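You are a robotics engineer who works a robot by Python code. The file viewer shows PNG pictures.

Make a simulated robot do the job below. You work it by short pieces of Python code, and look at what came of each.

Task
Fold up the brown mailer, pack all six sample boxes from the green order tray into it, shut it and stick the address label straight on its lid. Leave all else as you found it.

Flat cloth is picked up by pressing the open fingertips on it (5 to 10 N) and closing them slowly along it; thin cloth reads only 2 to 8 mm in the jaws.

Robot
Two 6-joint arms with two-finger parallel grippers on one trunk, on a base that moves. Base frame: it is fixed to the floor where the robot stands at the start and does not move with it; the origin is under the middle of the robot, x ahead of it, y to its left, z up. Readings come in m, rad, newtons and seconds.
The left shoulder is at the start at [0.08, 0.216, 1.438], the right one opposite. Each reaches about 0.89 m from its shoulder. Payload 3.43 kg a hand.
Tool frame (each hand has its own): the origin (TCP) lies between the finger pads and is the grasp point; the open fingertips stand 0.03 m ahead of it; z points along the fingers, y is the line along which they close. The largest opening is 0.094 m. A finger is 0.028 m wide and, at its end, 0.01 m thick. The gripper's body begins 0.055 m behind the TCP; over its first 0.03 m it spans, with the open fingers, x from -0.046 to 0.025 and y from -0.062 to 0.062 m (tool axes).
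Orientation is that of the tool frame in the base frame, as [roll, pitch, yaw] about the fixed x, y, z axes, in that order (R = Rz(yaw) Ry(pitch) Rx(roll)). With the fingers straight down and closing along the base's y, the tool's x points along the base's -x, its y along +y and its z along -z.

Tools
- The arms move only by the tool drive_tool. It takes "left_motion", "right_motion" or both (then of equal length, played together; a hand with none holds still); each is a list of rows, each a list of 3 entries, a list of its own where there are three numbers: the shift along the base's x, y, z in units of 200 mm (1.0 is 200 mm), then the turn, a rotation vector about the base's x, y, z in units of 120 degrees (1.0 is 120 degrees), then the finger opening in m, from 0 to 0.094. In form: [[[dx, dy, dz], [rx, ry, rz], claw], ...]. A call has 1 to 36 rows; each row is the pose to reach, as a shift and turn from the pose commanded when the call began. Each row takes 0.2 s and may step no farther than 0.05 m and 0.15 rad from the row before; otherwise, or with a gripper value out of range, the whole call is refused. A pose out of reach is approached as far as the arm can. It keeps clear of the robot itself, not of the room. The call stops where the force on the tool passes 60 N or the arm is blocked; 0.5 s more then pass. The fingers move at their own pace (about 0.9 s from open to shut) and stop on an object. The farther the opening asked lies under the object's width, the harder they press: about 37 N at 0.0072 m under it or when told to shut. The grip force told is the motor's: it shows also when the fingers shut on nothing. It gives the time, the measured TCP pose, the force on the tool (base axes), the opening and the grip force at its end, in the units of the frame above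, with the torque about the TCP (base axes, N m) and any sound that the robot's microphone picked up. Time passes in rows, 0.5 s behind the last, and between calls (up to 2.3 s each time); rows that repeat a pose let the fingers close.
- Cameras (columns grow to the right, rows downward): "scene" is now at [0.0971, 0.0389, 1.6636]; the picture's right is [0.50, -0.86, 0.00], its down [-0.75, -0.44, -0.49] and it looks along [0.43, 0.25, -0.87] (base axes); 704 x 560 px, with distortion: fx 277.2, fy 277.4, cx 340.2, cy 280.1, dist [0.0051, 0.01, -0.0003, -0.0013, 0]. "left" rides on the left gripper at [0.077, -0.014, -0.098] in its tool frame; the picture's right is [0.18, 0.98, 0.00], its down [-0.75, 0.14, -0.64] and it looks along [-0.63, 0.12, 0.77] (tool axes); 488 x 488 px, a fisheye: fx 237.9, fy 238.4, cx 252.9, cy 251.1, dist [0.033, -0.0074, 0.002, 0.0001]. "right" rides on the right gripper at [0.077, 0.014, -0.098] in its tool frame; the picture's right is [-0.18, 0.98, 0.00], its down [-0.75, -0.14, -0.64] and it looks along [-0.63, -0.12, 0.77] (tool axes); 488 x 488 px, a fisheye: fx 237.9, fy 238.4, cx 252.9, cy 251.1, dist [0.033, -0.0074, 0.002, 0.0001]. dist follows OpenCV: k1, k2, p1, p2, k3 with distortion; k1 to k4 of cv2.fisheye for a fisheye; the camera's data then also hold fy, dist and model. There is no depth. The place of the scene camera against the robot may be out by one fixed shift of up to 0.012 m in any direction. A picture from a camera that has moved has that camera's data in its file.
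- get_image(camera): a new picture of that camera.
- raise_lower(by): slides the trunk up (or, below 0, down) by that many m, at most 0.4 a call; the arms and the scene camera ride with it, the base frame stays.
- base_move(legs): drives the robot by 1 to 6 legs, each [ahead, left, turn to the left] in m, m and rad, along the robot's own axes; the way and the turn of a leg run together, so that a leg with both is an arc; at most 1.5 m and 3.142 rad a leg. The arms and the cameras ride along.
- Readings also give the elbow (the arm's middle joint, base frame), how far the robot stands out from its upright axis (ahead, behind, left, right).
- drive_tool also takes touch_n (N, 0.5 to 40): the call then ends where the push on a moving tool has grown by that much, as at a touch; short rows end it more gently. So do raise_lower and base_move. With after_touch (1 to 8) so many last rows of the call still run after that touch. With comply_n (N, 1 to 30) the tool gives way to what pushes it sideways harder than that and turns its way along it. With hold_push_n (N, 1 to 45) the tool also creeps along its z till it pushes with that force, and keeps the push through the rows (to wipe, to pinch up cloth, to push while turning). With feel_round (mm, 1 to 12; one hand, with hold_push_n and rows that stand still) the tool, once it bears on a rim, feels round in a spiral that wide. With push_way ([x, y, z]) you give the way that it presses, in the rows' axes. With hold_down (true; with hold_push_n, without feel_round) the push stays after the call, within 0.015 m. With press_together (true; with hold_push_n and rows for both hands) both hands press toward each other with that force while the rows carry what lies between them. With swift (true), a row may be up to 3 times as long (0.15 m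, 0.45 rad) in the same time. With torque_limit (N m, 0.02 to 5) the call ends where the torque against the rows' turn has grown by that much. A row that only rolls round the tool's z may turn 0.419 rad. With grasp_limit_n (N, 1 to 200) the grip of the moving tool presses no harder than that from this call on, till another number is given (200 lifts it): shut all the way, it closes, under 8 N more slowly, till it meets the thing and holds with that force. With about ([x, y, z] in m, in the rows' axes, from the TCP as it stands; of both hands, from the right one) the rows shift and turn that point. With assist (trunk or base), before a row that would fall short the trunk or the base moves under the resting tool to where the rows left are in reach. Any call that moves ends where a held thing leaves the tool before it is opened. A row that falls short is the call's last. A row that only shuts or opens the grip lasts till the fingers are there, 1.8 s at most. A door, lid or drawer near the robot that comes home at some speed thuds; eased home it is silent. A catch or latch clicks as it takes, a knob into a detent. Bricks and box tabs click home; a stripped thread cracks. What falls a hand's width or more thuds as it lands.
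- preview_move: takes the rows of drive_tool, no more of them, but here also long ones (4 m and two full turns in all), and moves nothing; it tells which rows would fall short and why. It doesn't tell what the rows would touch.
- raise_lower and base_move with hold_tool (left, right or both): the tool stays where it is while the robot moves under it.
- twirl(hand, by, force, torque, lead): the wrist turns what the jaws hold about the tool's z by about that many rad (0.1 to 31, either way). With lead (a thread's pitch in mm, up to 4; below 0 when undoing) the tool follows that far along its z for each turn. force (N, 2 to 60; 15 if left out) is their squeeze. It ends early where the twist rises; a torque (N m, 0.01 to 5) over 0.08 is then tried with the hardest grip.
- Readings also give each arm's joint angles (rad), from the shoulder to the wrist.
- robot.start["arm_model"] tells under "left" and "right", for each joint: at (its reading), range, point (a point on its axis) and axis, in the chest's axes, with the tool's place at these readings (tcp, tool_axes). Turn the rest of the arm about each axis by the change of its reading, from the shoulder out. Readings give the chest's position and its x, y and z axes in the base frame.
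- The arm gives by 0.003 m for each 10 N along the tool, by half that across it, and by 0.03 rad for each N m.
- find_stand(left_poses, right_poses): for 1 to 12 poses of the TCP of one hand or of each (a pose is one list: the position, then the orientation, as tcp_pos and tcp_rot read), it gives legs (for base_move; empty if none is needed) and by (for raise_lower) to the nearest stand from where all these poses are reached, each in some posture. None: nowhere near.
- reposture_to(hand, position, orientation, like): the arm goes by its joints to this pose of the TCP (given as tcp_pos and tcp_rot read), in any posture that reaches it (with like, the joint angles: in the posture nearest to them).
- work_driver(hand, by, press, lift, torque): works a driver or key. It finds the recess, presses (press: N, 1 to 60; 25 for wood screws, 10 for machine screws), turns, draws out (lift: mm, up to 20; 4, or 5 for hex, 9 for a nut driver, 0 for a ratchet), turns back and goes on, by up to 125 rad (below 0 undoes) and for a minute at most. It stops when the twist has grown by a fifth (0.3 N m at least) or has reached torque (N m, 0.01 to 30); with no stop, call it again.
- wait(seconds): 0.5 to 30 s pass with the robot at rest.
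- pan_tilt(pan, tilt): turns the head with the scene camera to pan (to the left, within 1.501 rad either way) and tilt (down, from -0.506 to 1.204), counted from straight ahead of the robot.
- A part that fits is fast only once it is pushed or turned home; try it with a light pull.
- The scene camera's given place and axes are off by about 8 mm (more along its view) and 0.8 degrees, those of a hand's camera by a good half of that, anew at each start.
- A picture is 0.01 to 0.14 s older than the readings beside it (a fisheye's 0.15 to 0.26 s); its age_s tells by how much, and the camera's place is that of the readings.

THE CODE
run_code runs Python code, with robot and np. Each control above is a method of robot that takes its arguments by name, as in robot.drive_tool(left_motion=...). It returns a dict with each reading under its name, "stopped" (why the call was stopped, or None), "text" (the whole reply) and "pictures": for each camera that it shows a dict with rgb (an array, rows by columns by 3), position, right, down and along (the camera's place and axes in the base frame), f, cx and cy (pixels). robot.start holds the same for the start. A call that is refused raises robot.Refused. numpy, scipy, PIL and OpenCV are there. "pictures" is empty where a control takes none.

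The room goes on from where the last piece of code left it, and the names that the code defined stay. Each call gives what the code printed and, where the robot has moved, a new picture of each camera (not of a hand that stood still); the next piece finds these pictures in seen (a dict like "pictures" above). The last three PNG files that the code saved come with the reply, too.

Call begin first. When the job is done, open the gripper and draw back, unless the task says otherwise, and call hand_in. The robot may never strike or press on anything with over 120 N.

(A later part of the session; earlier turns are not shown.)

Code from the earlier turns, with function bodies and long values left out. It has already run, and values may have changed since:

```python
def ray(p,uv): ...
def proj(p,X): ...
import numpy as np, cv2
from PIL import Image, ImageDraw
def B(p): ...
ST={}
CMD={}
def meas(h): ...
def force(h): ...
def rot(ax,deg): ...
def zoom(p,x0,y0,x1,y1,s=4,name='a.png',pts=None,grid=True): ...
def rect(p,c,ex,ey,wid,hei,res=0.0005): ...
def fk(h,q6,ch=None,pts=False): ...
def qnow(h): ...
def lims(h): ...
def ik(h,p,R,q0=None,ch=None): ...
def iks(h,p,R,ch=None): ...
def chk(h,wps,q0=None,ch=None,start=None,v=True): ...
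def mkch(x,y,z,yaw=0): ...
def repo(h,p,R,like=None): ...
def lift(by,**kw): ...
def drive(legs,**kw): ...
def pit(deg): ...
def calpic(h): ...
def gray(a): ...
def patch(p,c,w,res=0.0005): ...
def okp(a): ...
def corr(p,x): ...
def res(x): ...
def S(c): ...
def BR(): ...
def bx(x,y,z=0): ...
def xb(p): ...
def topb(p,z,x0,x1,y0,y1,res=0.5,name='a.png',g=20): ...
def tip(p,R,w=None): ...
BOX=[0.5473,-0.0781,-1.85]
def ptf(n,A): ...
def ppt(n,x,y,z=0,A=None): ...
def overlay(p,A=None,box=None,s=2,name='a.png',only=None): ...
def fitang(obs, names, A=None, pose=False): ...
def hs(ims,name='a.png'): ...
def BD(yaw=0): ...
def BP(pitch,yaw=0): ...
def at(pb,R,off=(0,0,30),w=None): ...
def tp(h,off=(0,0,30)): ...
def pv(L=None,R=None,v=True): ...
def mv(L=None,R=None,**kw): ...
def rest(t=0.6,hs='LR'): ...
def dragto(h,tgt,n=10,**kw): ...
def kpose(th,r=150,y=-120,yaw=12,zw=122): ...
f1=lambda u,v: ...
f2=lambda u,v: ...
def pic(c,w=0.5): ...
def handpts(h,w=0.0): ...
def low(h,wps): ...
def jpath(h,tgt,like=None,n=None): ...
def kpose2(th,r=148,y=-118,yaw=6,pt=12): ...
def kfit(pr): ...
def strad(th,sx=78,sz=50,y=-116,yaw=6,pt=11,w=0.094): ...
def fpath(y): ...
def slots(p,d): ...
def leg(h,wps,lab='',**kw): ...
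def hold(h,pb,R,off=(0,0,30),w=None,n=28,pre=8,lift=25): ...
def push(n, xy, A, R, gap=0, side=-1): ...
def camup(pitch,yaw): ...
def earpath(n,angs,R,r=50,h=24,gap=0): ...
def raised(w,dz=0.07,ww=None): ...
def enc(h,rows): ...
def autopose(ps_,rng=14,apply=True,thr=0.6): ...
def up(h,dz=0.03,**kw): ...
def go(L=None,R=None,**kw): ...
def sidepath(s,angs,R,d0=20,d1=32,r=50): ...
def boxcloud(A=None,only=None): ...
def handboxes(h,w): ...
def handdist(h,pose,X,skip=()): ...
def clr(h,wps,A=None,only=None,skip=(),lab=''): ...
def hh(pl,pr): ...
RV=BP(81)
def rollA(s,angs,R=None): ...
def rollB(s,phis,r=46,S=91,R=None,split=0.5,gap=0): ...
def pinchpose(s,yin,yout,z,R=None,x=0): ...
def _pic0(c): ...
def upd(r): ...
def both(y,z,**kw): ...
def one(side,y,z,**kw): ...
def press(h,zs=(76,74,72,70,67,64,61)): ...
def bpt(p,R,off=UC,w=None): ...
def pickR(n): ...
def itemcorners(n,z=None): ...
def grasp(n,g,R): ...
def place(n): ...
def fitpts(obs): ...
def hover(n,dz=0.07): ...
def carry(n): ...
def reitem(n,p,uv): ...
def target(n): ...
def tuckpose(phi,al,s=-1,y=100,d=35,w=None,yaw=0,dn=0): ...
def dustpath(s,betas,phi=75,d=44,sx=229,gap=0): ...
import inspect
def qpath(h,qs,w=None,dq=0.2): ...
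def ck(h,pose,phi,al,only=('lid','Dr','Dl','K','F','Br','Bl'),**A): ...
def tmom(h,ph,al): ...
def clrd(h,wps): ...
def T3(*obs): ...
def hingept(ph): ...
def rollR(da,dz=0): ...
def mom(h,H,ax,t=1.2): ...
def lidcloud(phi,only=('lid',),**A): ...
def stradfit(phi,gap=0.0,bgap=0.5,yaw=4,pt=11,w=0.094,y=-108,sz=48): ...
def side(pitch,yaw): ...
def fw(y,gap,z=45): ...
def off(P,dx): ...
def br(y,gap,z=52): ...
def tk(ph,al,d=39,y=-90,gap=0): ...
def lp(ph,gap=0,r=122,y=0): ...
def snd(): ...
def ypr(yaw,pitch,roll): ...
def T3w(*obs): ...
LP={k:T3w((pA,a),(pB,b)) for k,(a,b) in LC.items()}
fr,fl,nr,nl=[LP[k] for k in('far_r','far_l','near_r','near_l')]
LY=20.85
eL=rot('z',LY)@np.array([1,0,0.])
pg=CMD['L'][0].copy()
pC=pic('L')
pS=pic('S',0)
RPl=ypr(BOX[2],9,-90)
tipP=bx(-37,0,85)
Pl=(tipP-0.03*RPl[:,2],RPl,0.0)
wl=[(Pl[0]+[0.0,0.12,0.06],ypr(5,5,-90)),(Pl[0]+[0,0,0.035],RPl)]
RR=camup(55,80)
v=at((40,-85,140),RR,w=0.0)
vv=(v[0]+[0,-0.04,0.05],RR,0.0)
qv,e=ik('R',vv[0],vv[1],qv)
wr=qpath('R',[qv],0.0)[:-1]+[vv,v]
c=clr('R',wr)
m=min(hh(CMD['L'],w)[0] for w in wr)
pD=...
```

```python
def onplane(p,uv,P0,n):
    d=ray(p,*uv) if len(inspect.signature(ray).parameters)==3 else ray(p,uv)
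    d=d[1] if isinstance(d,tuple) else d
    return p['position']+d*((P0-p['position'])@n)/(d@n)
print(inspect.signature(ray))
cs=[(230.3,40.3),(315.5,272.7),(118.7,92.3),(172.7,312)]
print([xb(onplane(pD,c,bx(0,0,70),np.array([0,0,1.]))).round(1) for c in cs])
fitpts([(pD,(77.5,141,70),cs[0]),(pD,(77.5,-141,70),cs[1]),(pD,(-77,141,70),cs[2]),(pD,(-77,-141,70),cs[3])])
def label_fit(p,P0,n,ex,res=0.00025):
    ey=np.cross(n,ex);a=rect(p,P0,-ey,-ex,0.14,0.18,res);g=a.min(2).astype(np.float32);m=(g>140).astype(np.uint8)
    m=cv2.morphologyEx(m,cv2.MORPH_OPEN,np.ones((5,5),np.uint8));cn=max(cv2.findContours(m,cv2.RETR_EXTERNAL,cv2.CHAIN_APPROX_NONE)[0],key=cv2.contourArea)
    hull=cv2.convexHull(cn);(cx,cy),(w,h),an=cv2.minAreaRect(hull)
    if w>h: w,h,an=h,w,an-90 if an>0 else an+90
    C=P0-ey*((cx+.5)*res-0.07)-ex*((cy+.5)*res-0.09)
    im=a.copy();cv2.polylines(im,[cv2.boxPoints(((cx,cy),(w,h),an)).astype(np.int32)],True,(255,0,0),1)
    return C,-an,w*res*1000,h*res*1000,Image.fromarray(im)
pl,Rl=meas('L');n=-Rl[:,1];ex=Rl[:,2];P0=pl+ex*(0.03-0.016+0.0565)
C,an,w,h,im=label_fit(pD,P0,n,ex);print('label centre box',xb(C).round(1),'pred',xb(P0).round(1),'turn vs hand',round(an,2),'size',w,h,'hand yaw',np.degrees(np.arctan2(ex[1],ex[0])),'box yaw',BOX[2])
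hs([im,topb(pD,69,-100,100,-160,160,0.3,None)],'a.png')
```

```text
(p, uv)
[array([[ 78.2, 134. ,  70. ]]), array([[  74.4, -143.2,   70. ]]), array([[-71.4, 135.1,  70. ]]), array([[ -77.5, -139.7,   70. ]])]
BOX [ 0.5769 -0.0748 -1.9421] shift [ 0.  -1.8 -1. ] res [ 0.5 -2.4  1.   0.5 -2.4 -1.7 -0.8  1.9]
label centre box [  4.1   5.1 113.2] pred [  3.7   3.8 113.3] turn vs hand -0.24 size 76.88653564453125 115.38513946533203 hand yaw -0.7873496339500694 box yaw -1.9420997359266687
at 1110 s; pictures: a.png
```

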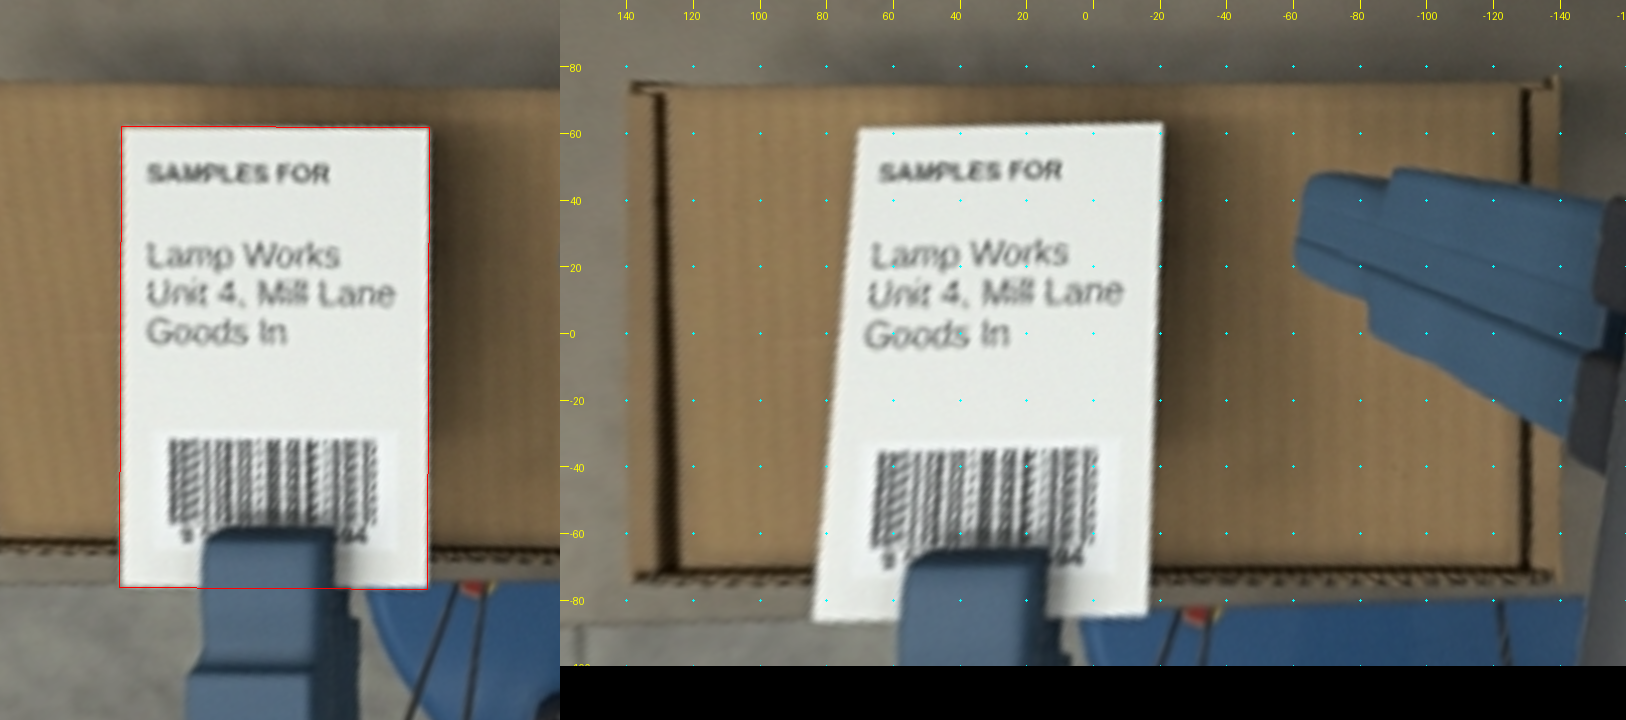

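```python
BOX[2]+=0.1
pl,Rl=meas('L');offL=Rl.T@(C-pl);print(offL*1000)
def lpose(gap,pitch=9,dx=0,dy=0,dyaw=0):
    Rr=ypr(BOX[2]+0.24+dyaw,pitch,-90);Cc=bx(2+dx,-1.5+dy,69.5+gap+57*np.sin(np.radians(pitch)))
    return (Cc-Rr@offL,Rr,0.0)
t=lpose(4);print(xb(t[0]+0.03*t[1][:,2]));clr('L',[t])
mv(L=[lpose(15),t],step=0.008,hold=3)
pD=pic('R');pC=pic('L',0)
def labnow(p):
    pl,Rl=meas('L');n=-Rl[:,1];ex=Rl[:,2];C,an,w,h,im=label_fit(p,pl+Rl@offL,n,ex)
    print('label centre',xb(C).round(1),'turn vs box',round(an+np.degrees(np.arctan2(ex[1],ex[0]))-BOX[2],2),'size',round(w,1),round(h,1),'far edge z',xb(C+ex*0.057)[2].round(1));return C
labnow(pD)
hs([topb(pD,69,-100,100,-160,160,0.35,None),zoom(pC,220,110,340,260,5,None)],'a.png')
```

```text
[-1.2769  0.     70.9166]
[-38.4071  -2.9462  88.8175]
  clr  L 11.2 f+ lid row 3 / 4 | over bench minz 77
t 1111.4 stopped: None 
  L p [ 0.5101 -0.0745  0.8528] z [ 0.99 -0.03 -0.15] y [-0.15  0.   -0.99] F [-0.5  0.3  0.6] T [-0.02 -0.02  0.04] w 0.0 g 34.7 err [ 1.4  1.1 -0.7] q [-0.92 -0.18  1.33  1.42  0.89  0.43]
label centre [ 2.4 -0.  82.3] turn vs box -0.13 size 76.9 114.9 far edge z 73.7
at 1112 s; pictures: scene, left, a.png
```

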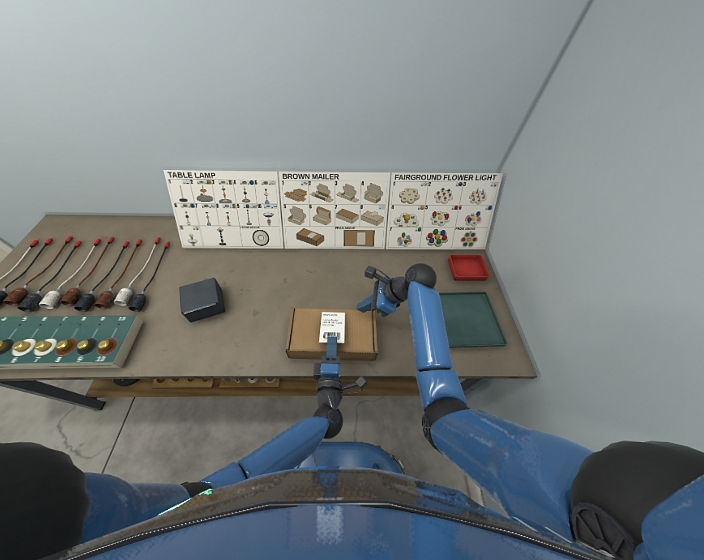

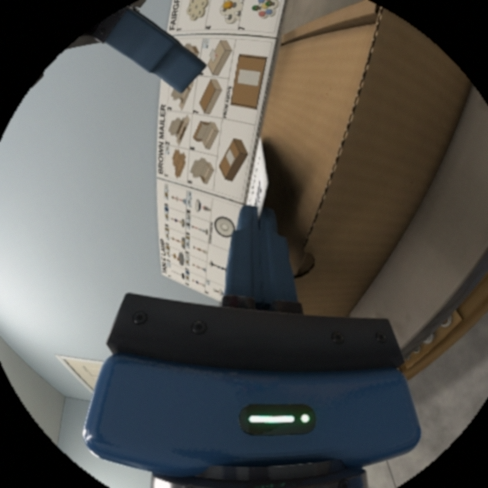

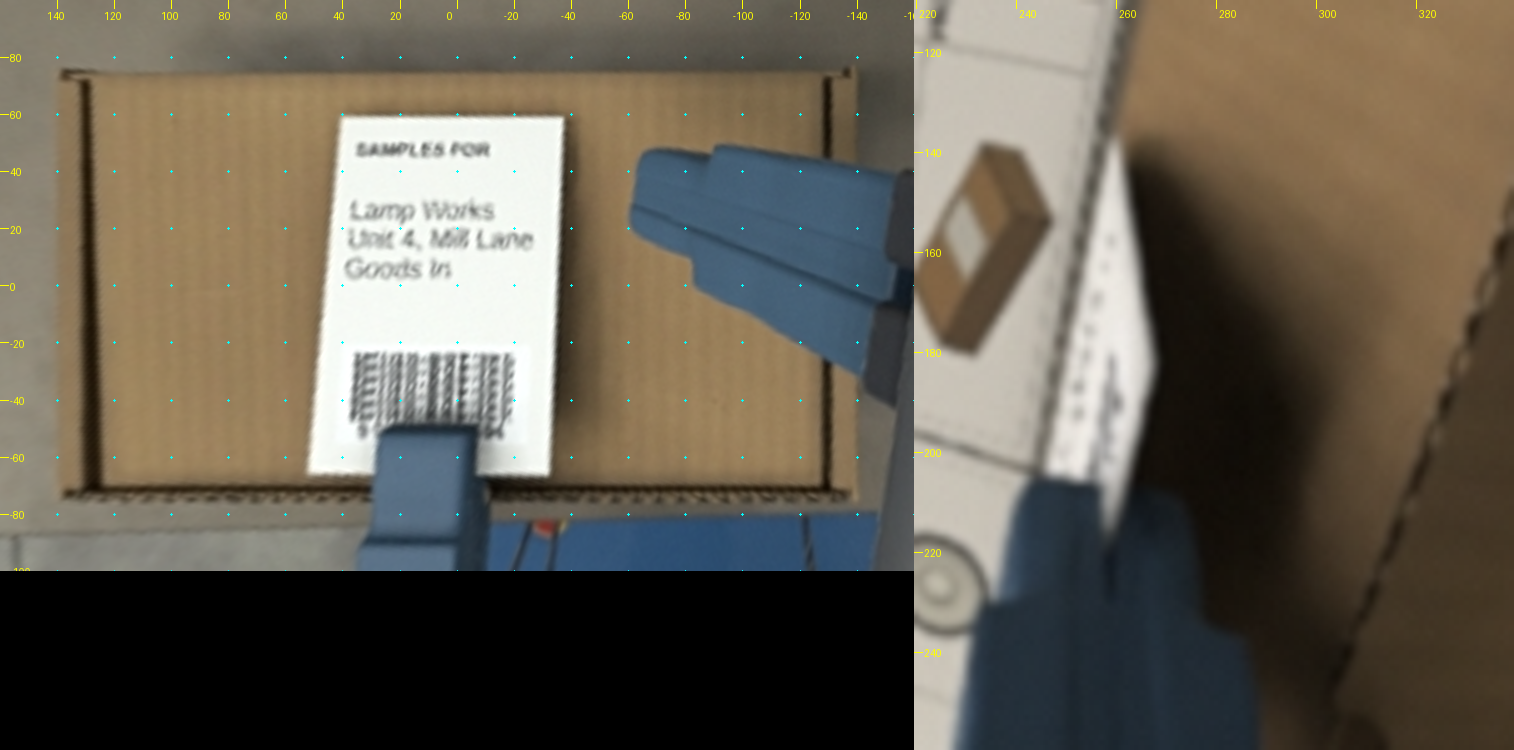

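```python
go(L=[lpose(1.0,dy=-1)],step=0.002,hold=3);pC0=pic('L')
go(L=[(None,None,0.006)],hold=4,grasp_limit_n=200);print(snd())
pD=pic('R');pC=pic('L',0);labnow(pD)
hs([topb(pD,69,-100,100,-100,100,0.35,None),zoom(pC0,220,110,320,260,4,None),zoom(pC,220,110,320,260,4,None)],'a.png')
```

```text
t 1112.9 stopped: None 
  L p [ 0.5091 -0.0752  0.852 ] z [ 0.99 -0.03 -0.15] y [-0.15  0.   -0.99] F [-0.6 -0.5  0.1] T [0.01 0.03 0.03] w 0.0 g 34.2 err [0.3 1.5 1.5] q [-0.92 -0.18  1.32  1.41  0.89  0.44]
t 1115.0 stopped: None 
  L p [ 0.5088 -0.0753  0.8516] z [ 0.99 -0.03 -0.15] y [-0.15  0.   -0.99] F [-0.1  0.8 -0.5] T [-0.   -0.01  0.  ] w 0.0058 g 0.1 err [0.1 1.4 1.1] q [-0.93 -0.18  1.32  1.41  0.9   0.44]
[]
label centre [ 2.8 -2.2 80.7] turn vs box 0.28 size 75.8 113.0 far edge z 72.1
at 1116 s; pictures: scene, left, a.png
```

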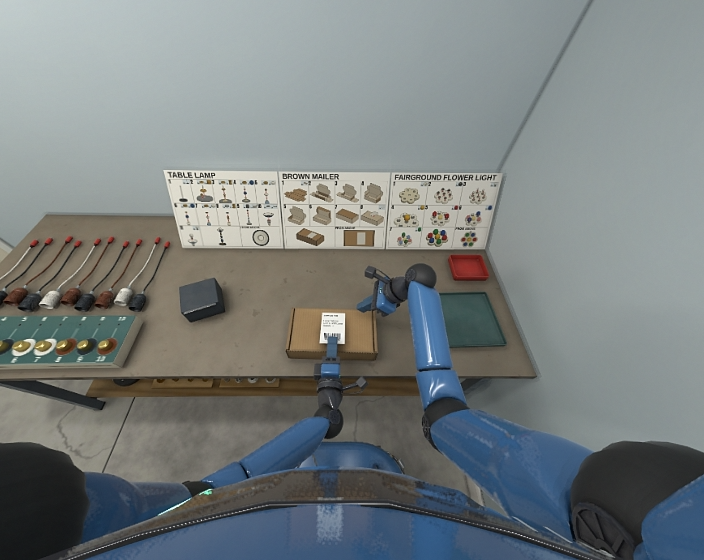

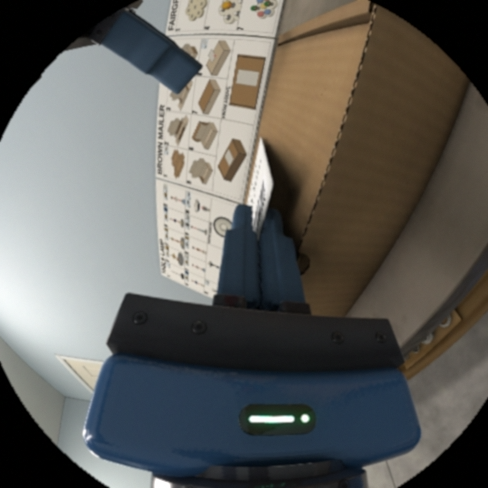

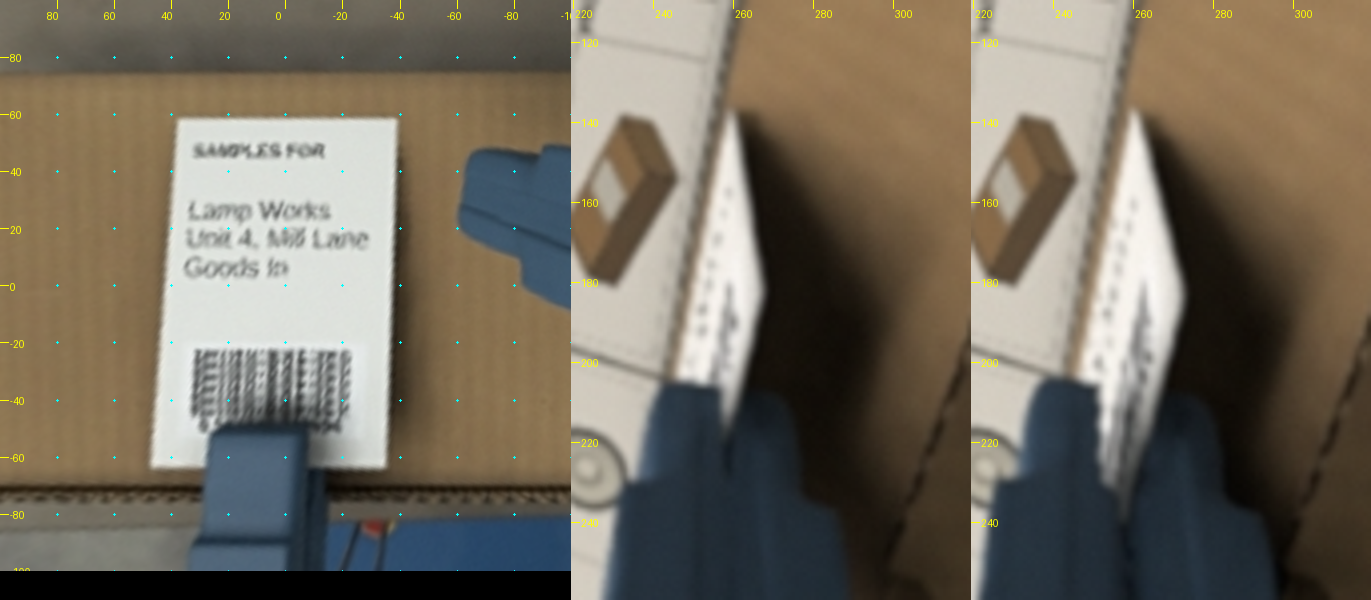

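```python
pq=CMD['L'][0].copy();ex=BR()@[1,0,0]
go(L=[(pq-ex*0.005,)],step=0.0025,hold=3)
pD2=pic('R');pC=pic('L',0);labnow(pD2)
hs([topb(pD,69,-100,100,-100,100,0.35,None),topb(pD2,69,-100,100,-100,100,0.35,None),zoom(pC,220,110,320,260,4,None)],'a.png')
```

```text
t 1116.8 stopped: None 
  L p [ 0.5035 -0.0758  0.851 ] z [ 0.99 -0.03 -0.15] y [-0.15  0.   -0.99] F [-1.3  0.1 -0.7] T [0.01 0.01 0.02] w 0.0058 g 0.1 err [-0.2  0.7  0.5] q [-0.94 -0.18  1.32  1.42  0.91  0.44]
label centre [-0.1 -2.1 79.9] turn vs box 0.08 size 76.2 113.7 far edge z 71.3
at 1117 s; pictures: scene, left, a.png
```

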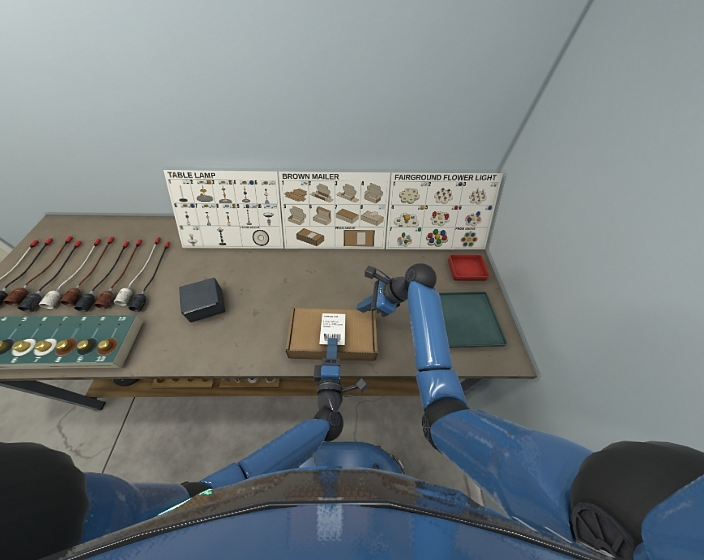

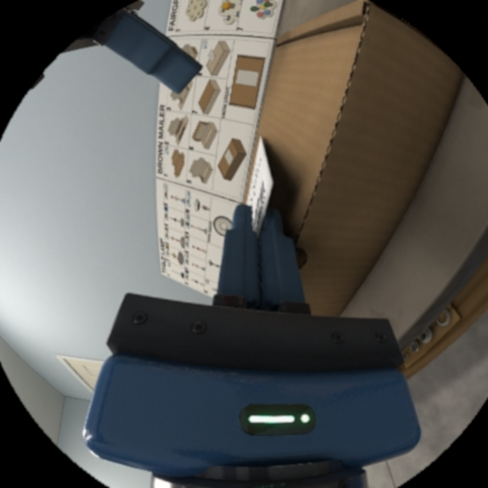

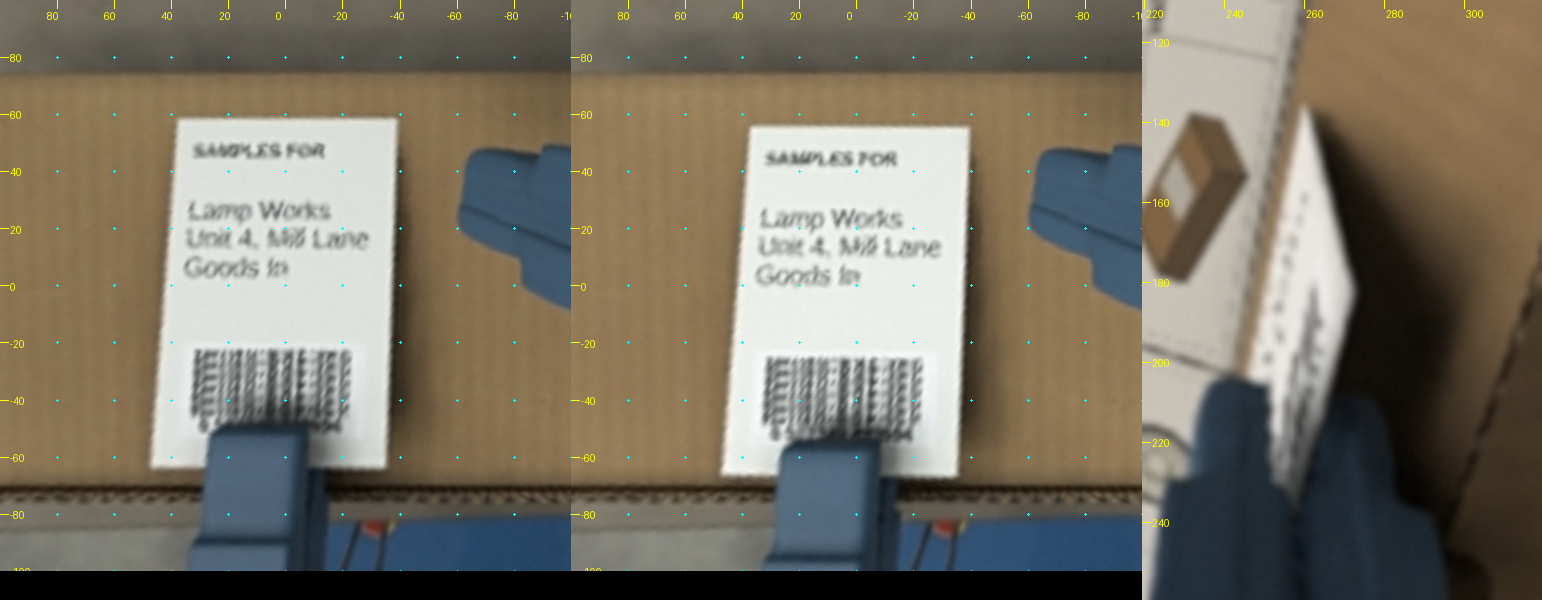

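```python
pq=CMD['L'][0].copy()
go(L=[(pq+[0,0,0.0007],None,0.0)],hold=5,quiet=True)
go(L=[(pq+ex*0.0135+[0,0,0.0007],)],step=0.005,hold=2,quiet=True)
pD=pic('R');labnow(pD)
go(L=[(None,None,0.006)],hold=4,quiet=True)
def labrest(p):
    # label lying between the lid (far edge) and the lower finger
    pl,Rl=meas('L');tip_=xb(pl+0.03*Rl[:,2]);a=np.arcsin((tip_[2]-3+1-70)/113);e=BR()@[np.cos(a),0,-np.sin(a)];n=BR()@[np.sin(a),0,np.cos(a)]
    C,an,w,h,im=label_fit(p,bx(8,-2,70+57*np.sin(a)),n,e);c=xb(C);print('centre',c.round(1),'turn',round(an,2),'size',round(w,1),round(h,1),'overlap',round(tip_[0]-(c[0]-56.5),1));return c,tip_[0]-(c[0]-56.5)
pD=pic('R');labrest(pD)
for k in range(2):
    go(L=[(CMD['L'][0]-ex*0.006,)],step=0.003,hold=2,quiet=True);pD2=pic('R');c,ov=labrest(pD2)
pC=pic('L',0)
hs([topb(pD,69,-100,100,-100,100,0.35,None),topb(pD2,69,-100,100,-100,100,0.35,None),zoom(pC,220,110,320,260,4,None)],'a.png')
```

```text
label centre [13.4 -1.3 81. ] turn vs box -0.24 size 76.2 114.2 far edge z 72.4
centre [13.  -0.4 77.1] turn -0.16 size 76.8 115.2 overlap 14.1
centre [ 8.9 -0.5 77. ] turn -0.77 size 77.4 115.8 overlap 11.2
centre [ 5.5 -1.1 77.4] turn -1.21 size 76.9 115.3 overlap 9.5
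at 1126 s; pictures: scene, a.png
```

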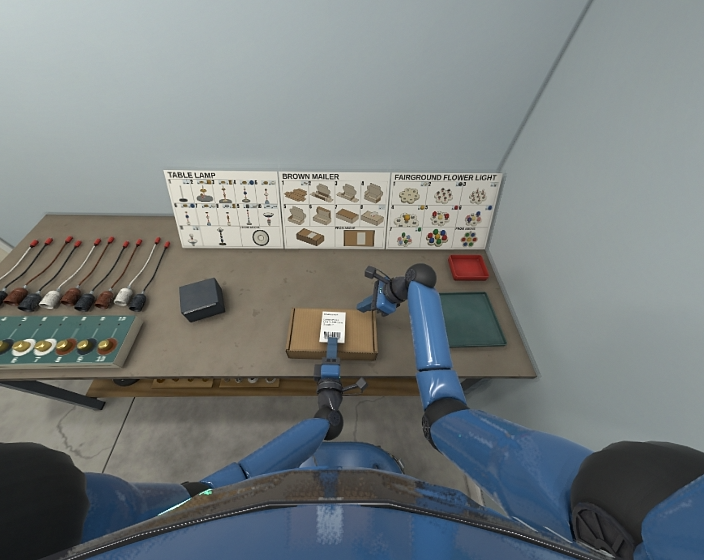

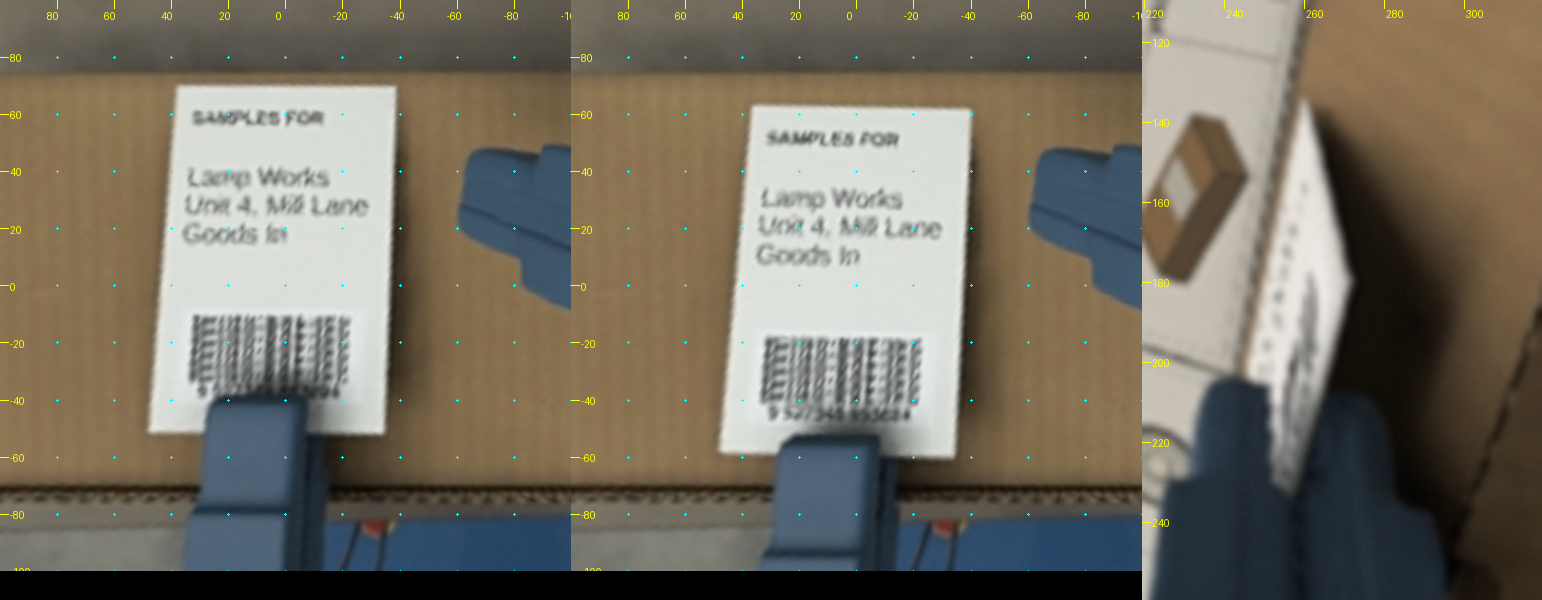

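```python
def repinch(c,dx,dyaw,dy=0,dz=0.001):
    p,R,_=CMD['L'];go(L=[(p+[0,0,dz],None,0.0)],hold=5,quiet=True)
    p=CMD['L'][0];Cw=bx(*c);Q=rot('z',dyaw)
    go(L=[(Cw+Q@(p-Cw)+BR()@[dx/1000,dy/1000,0],Q@R)],step=0.004,astep=0.02,hold=2,quiet=True)
    go(L=[(None,None,0.006)],hold=4,quiet=True);print(tp('L'),snd())
repinch(c,8,2.2)
pD=pic('R');c,ov=labrest(pD)
for k in range(2):
    go(L=[(CMD['L'][0]-ex*0.005,)],step=0.003,hold=2,quiet=True);pD2=pic('R');c,ov=labrest(pD2)
pC=pic('L',0)
hs([topb(pD,69,-100,100,-100,100,0.35,None),topb(pD2,69,-100,100,-100,100,0.35,None),zoom(pC,220,110,320,260,4,None)],'a.png')
```

```text
[-33.2  -4.7  88.4] []
centre [13.5 -0.6 77.4] turn 1.36 size 76.8 115.2 overlap 9.7
centre [10.6 -1.  77.8] turn 1.69 size 76.9 115.2 overlap 8.7
centre [ 7.8 -1.2 77.8] turn 1.47 size 76.9 115.1 overlap 6.1
at 1133 s; pictures: scene, left, a.png
```

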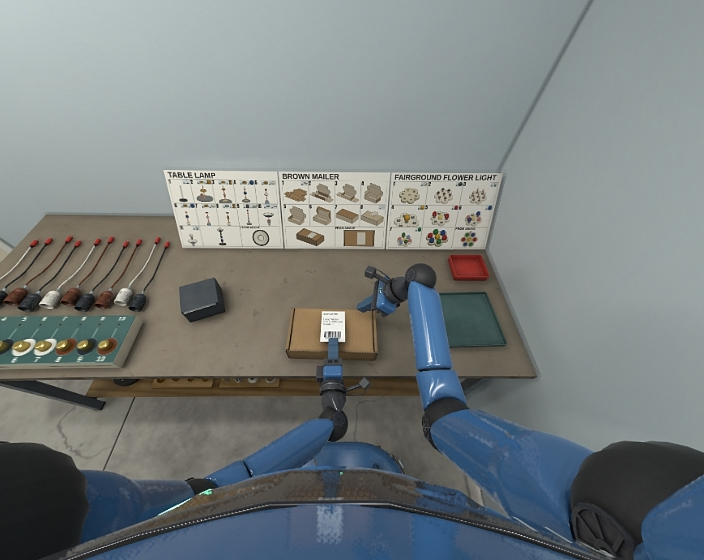

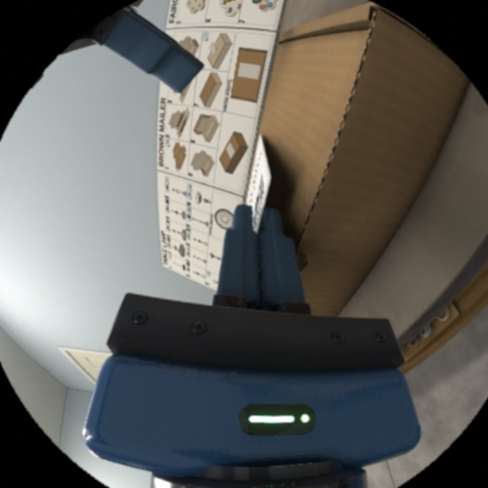

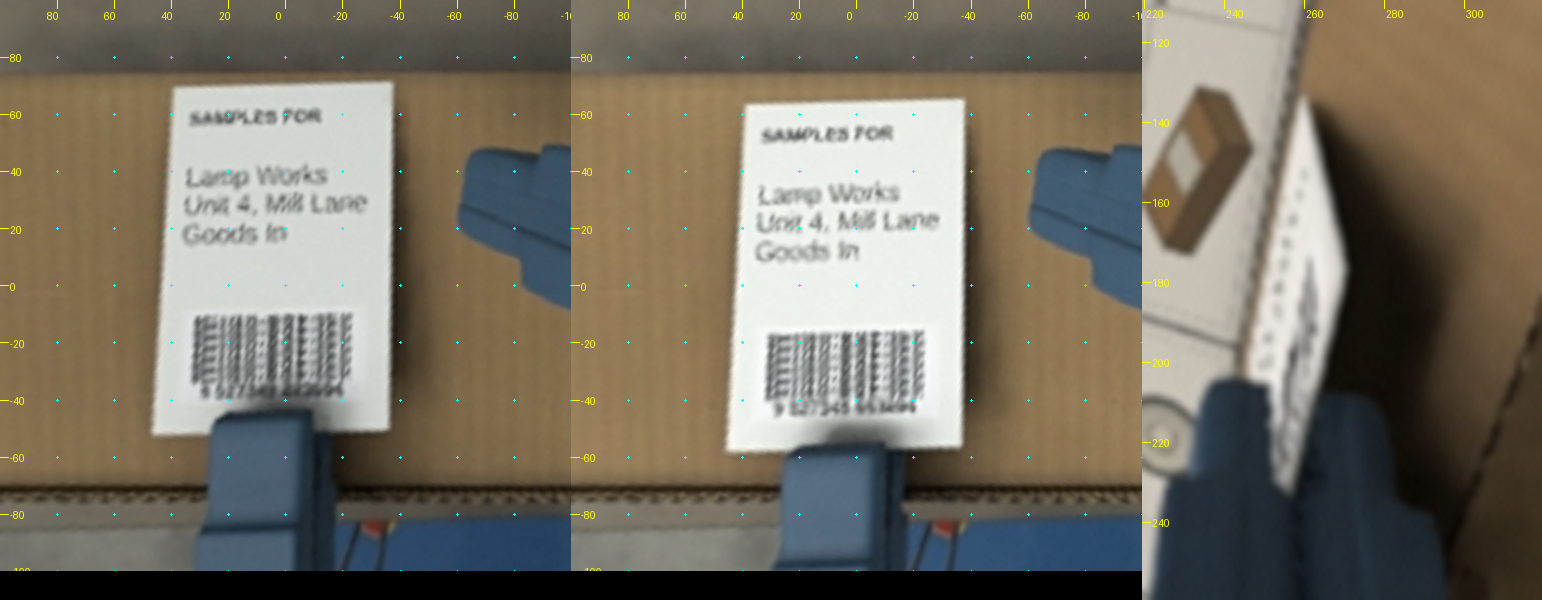

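```python
ey=BR()@[0,1,0]
go(L=[(CMD['L'][0]+ey*0.003+[0,0,-0.0025],)],step=0.002,hold=3,quiet=True);pD=pic('R');c,ov=labrest(pD);print(tp('L'))
for k in range(3):
    go(L=[(CMD['L'][0]-ex*0.004,)],step=0.003,hold=2,quiet=True);pD2=pic('R');c,ov=labrest(pD2)
    if ov<3.5 or abs(c[0])>14: break
pC=pic('L',0)
hs([topb(pD,69,-100,100,-100,100,0.35,None),topb(pD2,69,-100,100,-100,100,0.35,None),zoom(pC,220,110,320,260,4,None)],'a.png')
```

```text
centre [ 8.6  0.5 76.9] turn 0.19 size 77.0 114.8 overlap 4.1
[-43.8  -2.1  85.9]
centre [ 6.8  0.  77.6] turn 0.0 size 76.7 114.2 overlap 1.9
at 1137 s; pictures: scene, left, a.png
```

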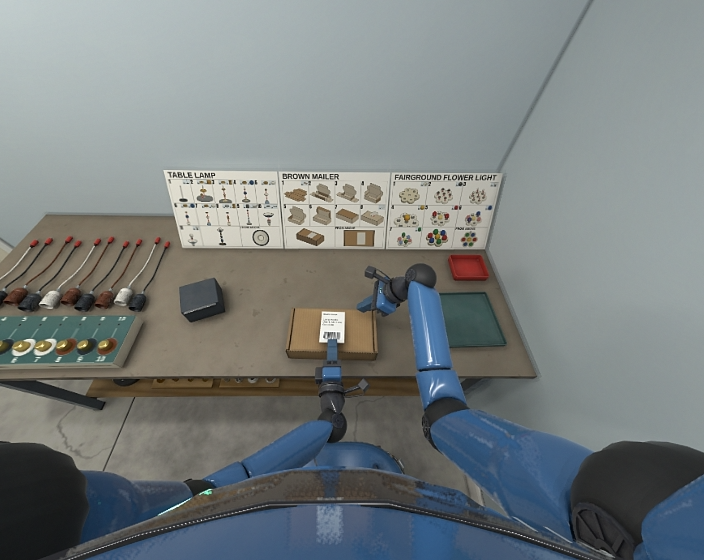

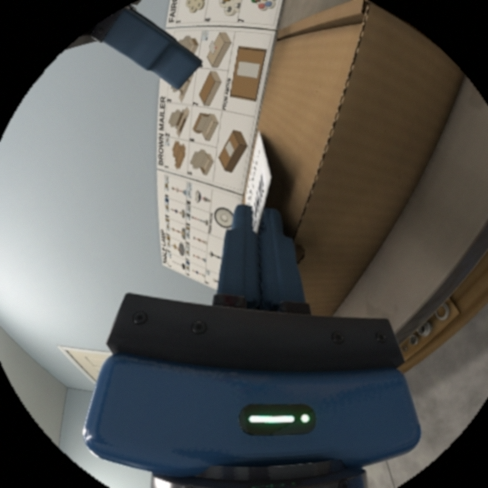

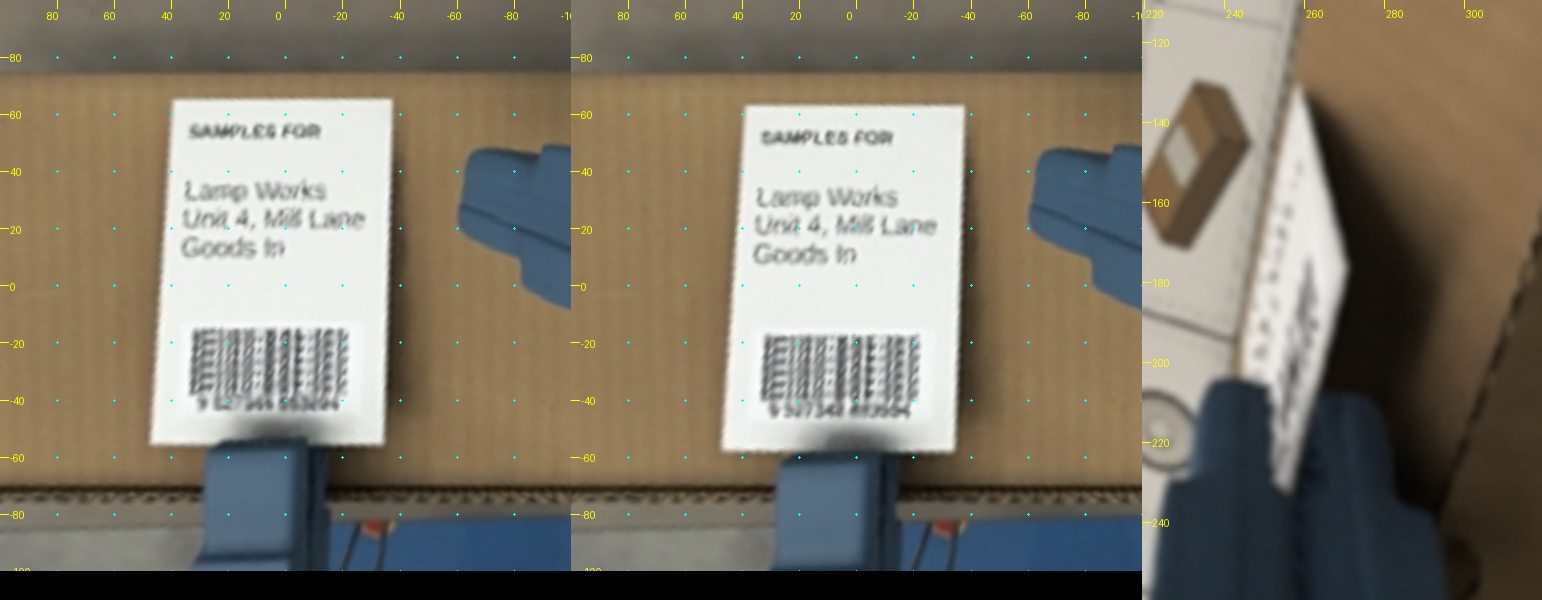

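```python
def labflat(p):
    C,an,w,h,im=label_fit(p,bx(2,-1.5,69.5),np.array([0,0,1.]),ex);c=xb(C);print('flat: centre',c.round(1),'turn',round(an,2),'size',round(w,1),round(h,1));return c,an
for k in range(3):
    go(L=[(CMD['L'][0]-ex*0.004,)],step=0.003,hold=2,quiet=True);pD2=pic('R');labflat(pD2);print(tp('L'),snd())
pC=pic('L',0)
hs([topb(pD2,69,-100,100,-160,160,0.35,None),zoom(pC,220,110,340,260,4,None)],'a.png')
```

```text
flat: centre [ 1.3  4.6 69.5] turn -2.16 size 81.3 122.9
[-50.4  -1.9  84.7] []
flat: centre [ 4.9  0.3 69.5] turn -0.19 size 77.1 113.8
[-54.8  -0.9  86.3] []
flat: centre [ 4.9  0.3 69.5] turn -0.0 size 76.8 114.0
[-58.8  -2.1  84.5] []
at 1141 s; pictures: scene, left, a.png
```

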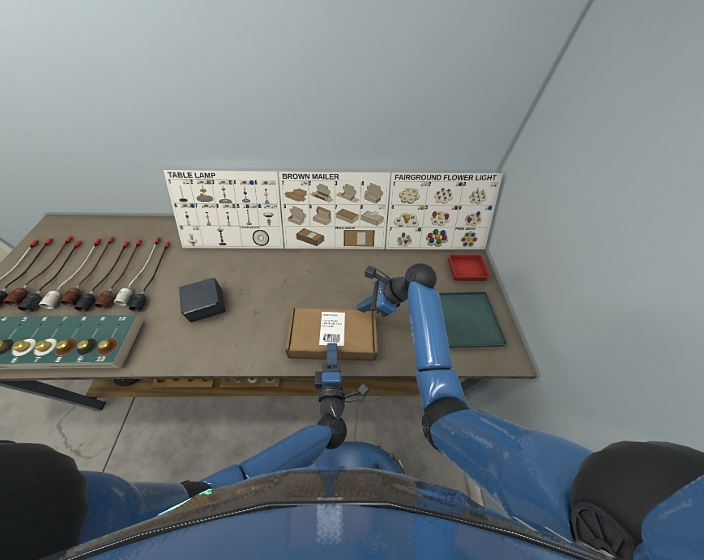

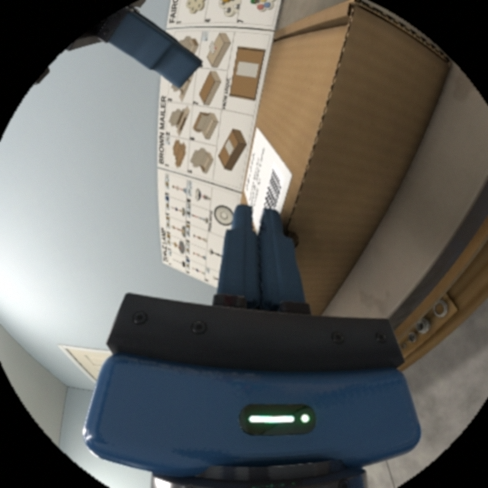

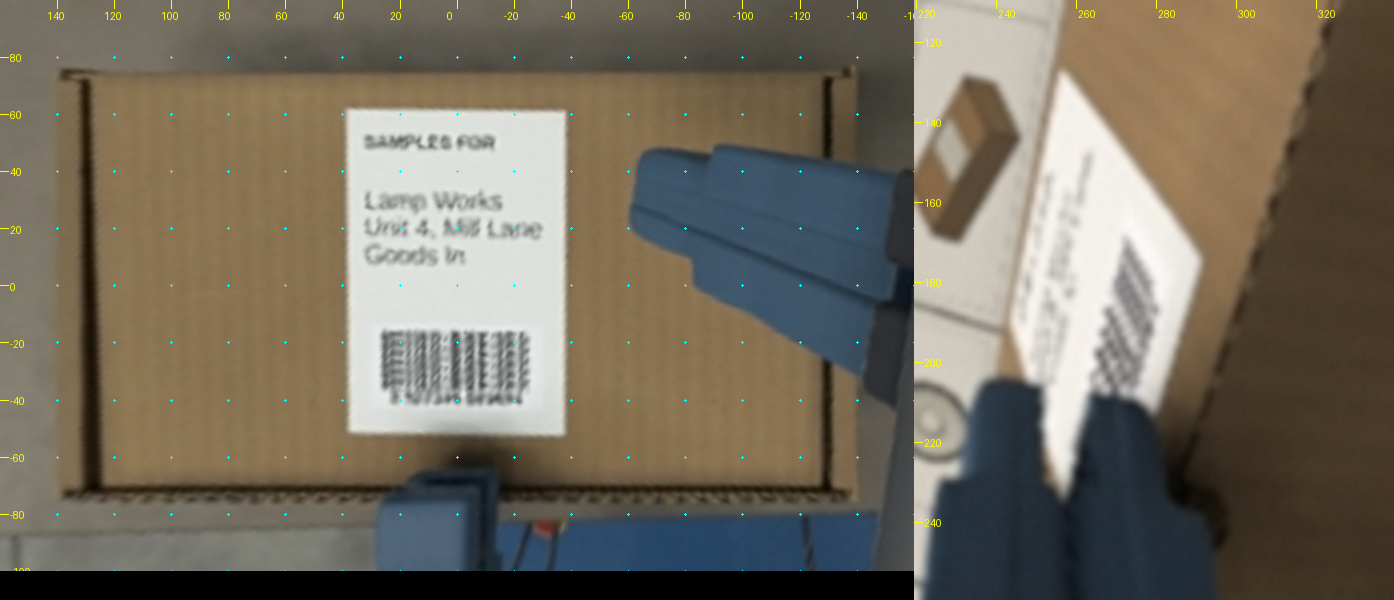

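```python
mv(L=[(CMD['L'][0]+[-0.003,0,0.02],),(CMD['L'][0]+[-0.005,0.03,0.05],),(np.array([0.50,0.13,0.90]),ypr(-15,8,-90))],step=0.02,quiet=True)
RV=camup(82,80)
def press(x,y,n=8,R_=None):
    R_=RV if R_ is None else R_
    go(R=[at((x,y,84),R_,w=0.0)],quiet=True,hold=1)
    go(R=[at((x,y,62),R_)],step=0.002,touch_n=3,quiet=True)
    for k in range(5):
        go(R=[(None,)],hold=3,quiet=True)
        if force('R')[2]>=n: break
        go(R=[(CMD['R'][0]+[0,0,-0.0012],)],quiet=True)
    upd(robot.wait(seconds=0.8));print('press',tp('R'),force('R').round(1),snd())
    go(R=[at((x,y,86),R_)],quiet=True)
w=[at((5,0,110),RV,w=0.0)];print(hh(CMD['L'],w[0]));chk('R',w+[at((5,0,66),RV),at((50,25,66),RV),at((-40,25,66),RV),at((-40,-25,66),RV)])
mv(R=w,quiet=True)
press(5,0,9)
pD=pic('R');pS=pic('S',0);hs([topb(pD,69,-100,100,-160,160,0.35,None),zoom(pS,275,295,390,370,7,None)],'a.png')
```

```text
preview: left hand would fall short: row 3 (row 3: the arm would meet the robot's body; short by 0.004 m and 0.0 rad; the last pose is in reach with the trunk moved by 0.05 m; with assist the robot looks for a place from which the rows are in reach)
Traceback (most recent call last):
  File "code178", line 1, in <module>
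    mv(L=[(CMD['L'][0]+[-0.003,0,0.02],),(CMD['L'][0]+[-0.005,0.03,0.05],),(np.array([0.50,0.13,0.90]),ypr(-15,8,-90))],step=0.02,quiet=True)
    ~~^^^^^^^^^^^^^^^^^^^^^^^^^^^^^^^^^^^^^^^^^^^^^^^^^^^^^^^^^^^^^^^^^^^^^^^^^^^^^^^^^^^^^^^^^^^^^^^^^^^^^^^^^^^^^^^^^^^^^^^^^^^^^^^^^^^^^^^
RuntimeError: preview fails
at 1141 s; pictures: scene
```

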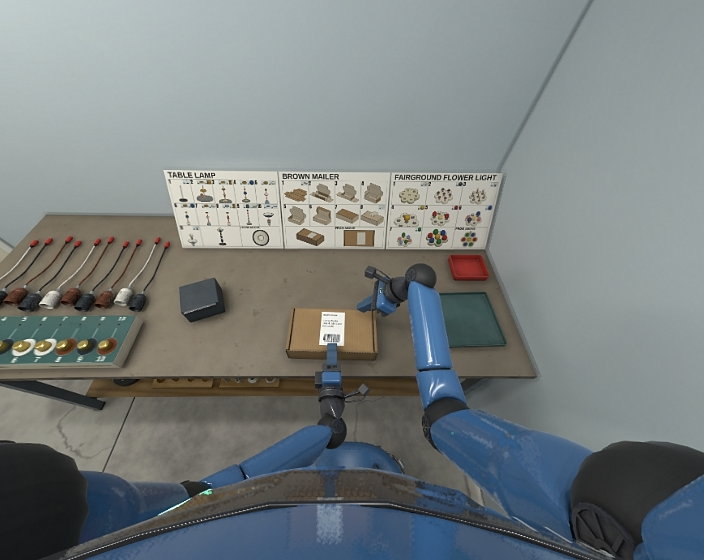

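```python
wl=[(CMD['L'][0]+[0.0,0,0.025],),(CMD['L'][0]+[0.012,0.02,0.05],),(np.array([0.53,0.07,0.915]),ypr(0,5,-90)),(np.array([0.56,0.16,0.92]),ypr(0,5,-90))]
clr('L',wl[1:]);clrd('L',wl)
mv(L=wl,step=0.02,quiet=True)
RV=camup(82,80)
def press(x,y,n=8,R_=None):
    R_=RV if R_ is None else R_
    go(R=[at((x,y,84),R_,w=0.0)],quiet=True,hold=1)
    go(R=[at((x,y,62),R_)],step=0.002,touch_n=3,quiet=True)
    for k in range(5):
        go(R=[(None,)],hold=3,quiet=True)
        if force('R')[2]>=n: break
        go(R=[(CMD['R'][0]+[0,0,-0.0012],)],quiet=True)
    upd(robot.wait(seconds=0.8));print('press',tp('R'),force('R').round(1),snd())
    go(R=[at((x,y,86),R_)],quiet=True)
w=[at((5,0,110),RV,w=0.0)];print(hh(CMD['L'],w[0]));chk('R',w+[at((5,0,66),RV),at((50,25,66),RV),at((-40,25,66),RV),at((-40,-25,66),RV)])
mv(R=w,quiet=True)
press(5,0,9)
pD=pic('R');pS=pic('S',0);hs([topb(pD,69,-100,100,-160,160,0.35,None),zoom(pS,275,295,390,370,7,None)],'a.png')
```

```text
clr  L 12.6 tip+ lid row 0 / 30 | over bench minz 79
  dispenser clr 165
(115.5, 'cam')
R maxerr 0.0000 at 9 / 12 qmin [-0.54  0.15  1.08  0.1  -1.69  2.  ] qmax [-0.17  0.47  1.58  0.42 -1.46  2.32] end [-0.44  0.15  1.54  0.11 -1.6   2.23] elbow minz 1.058 maxdq 0.16
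press [ 4.2  0.2 70.4] [-2.4 -0.4 11.5] []
at 1157 s; pictures: scene, right, left, a.png
```

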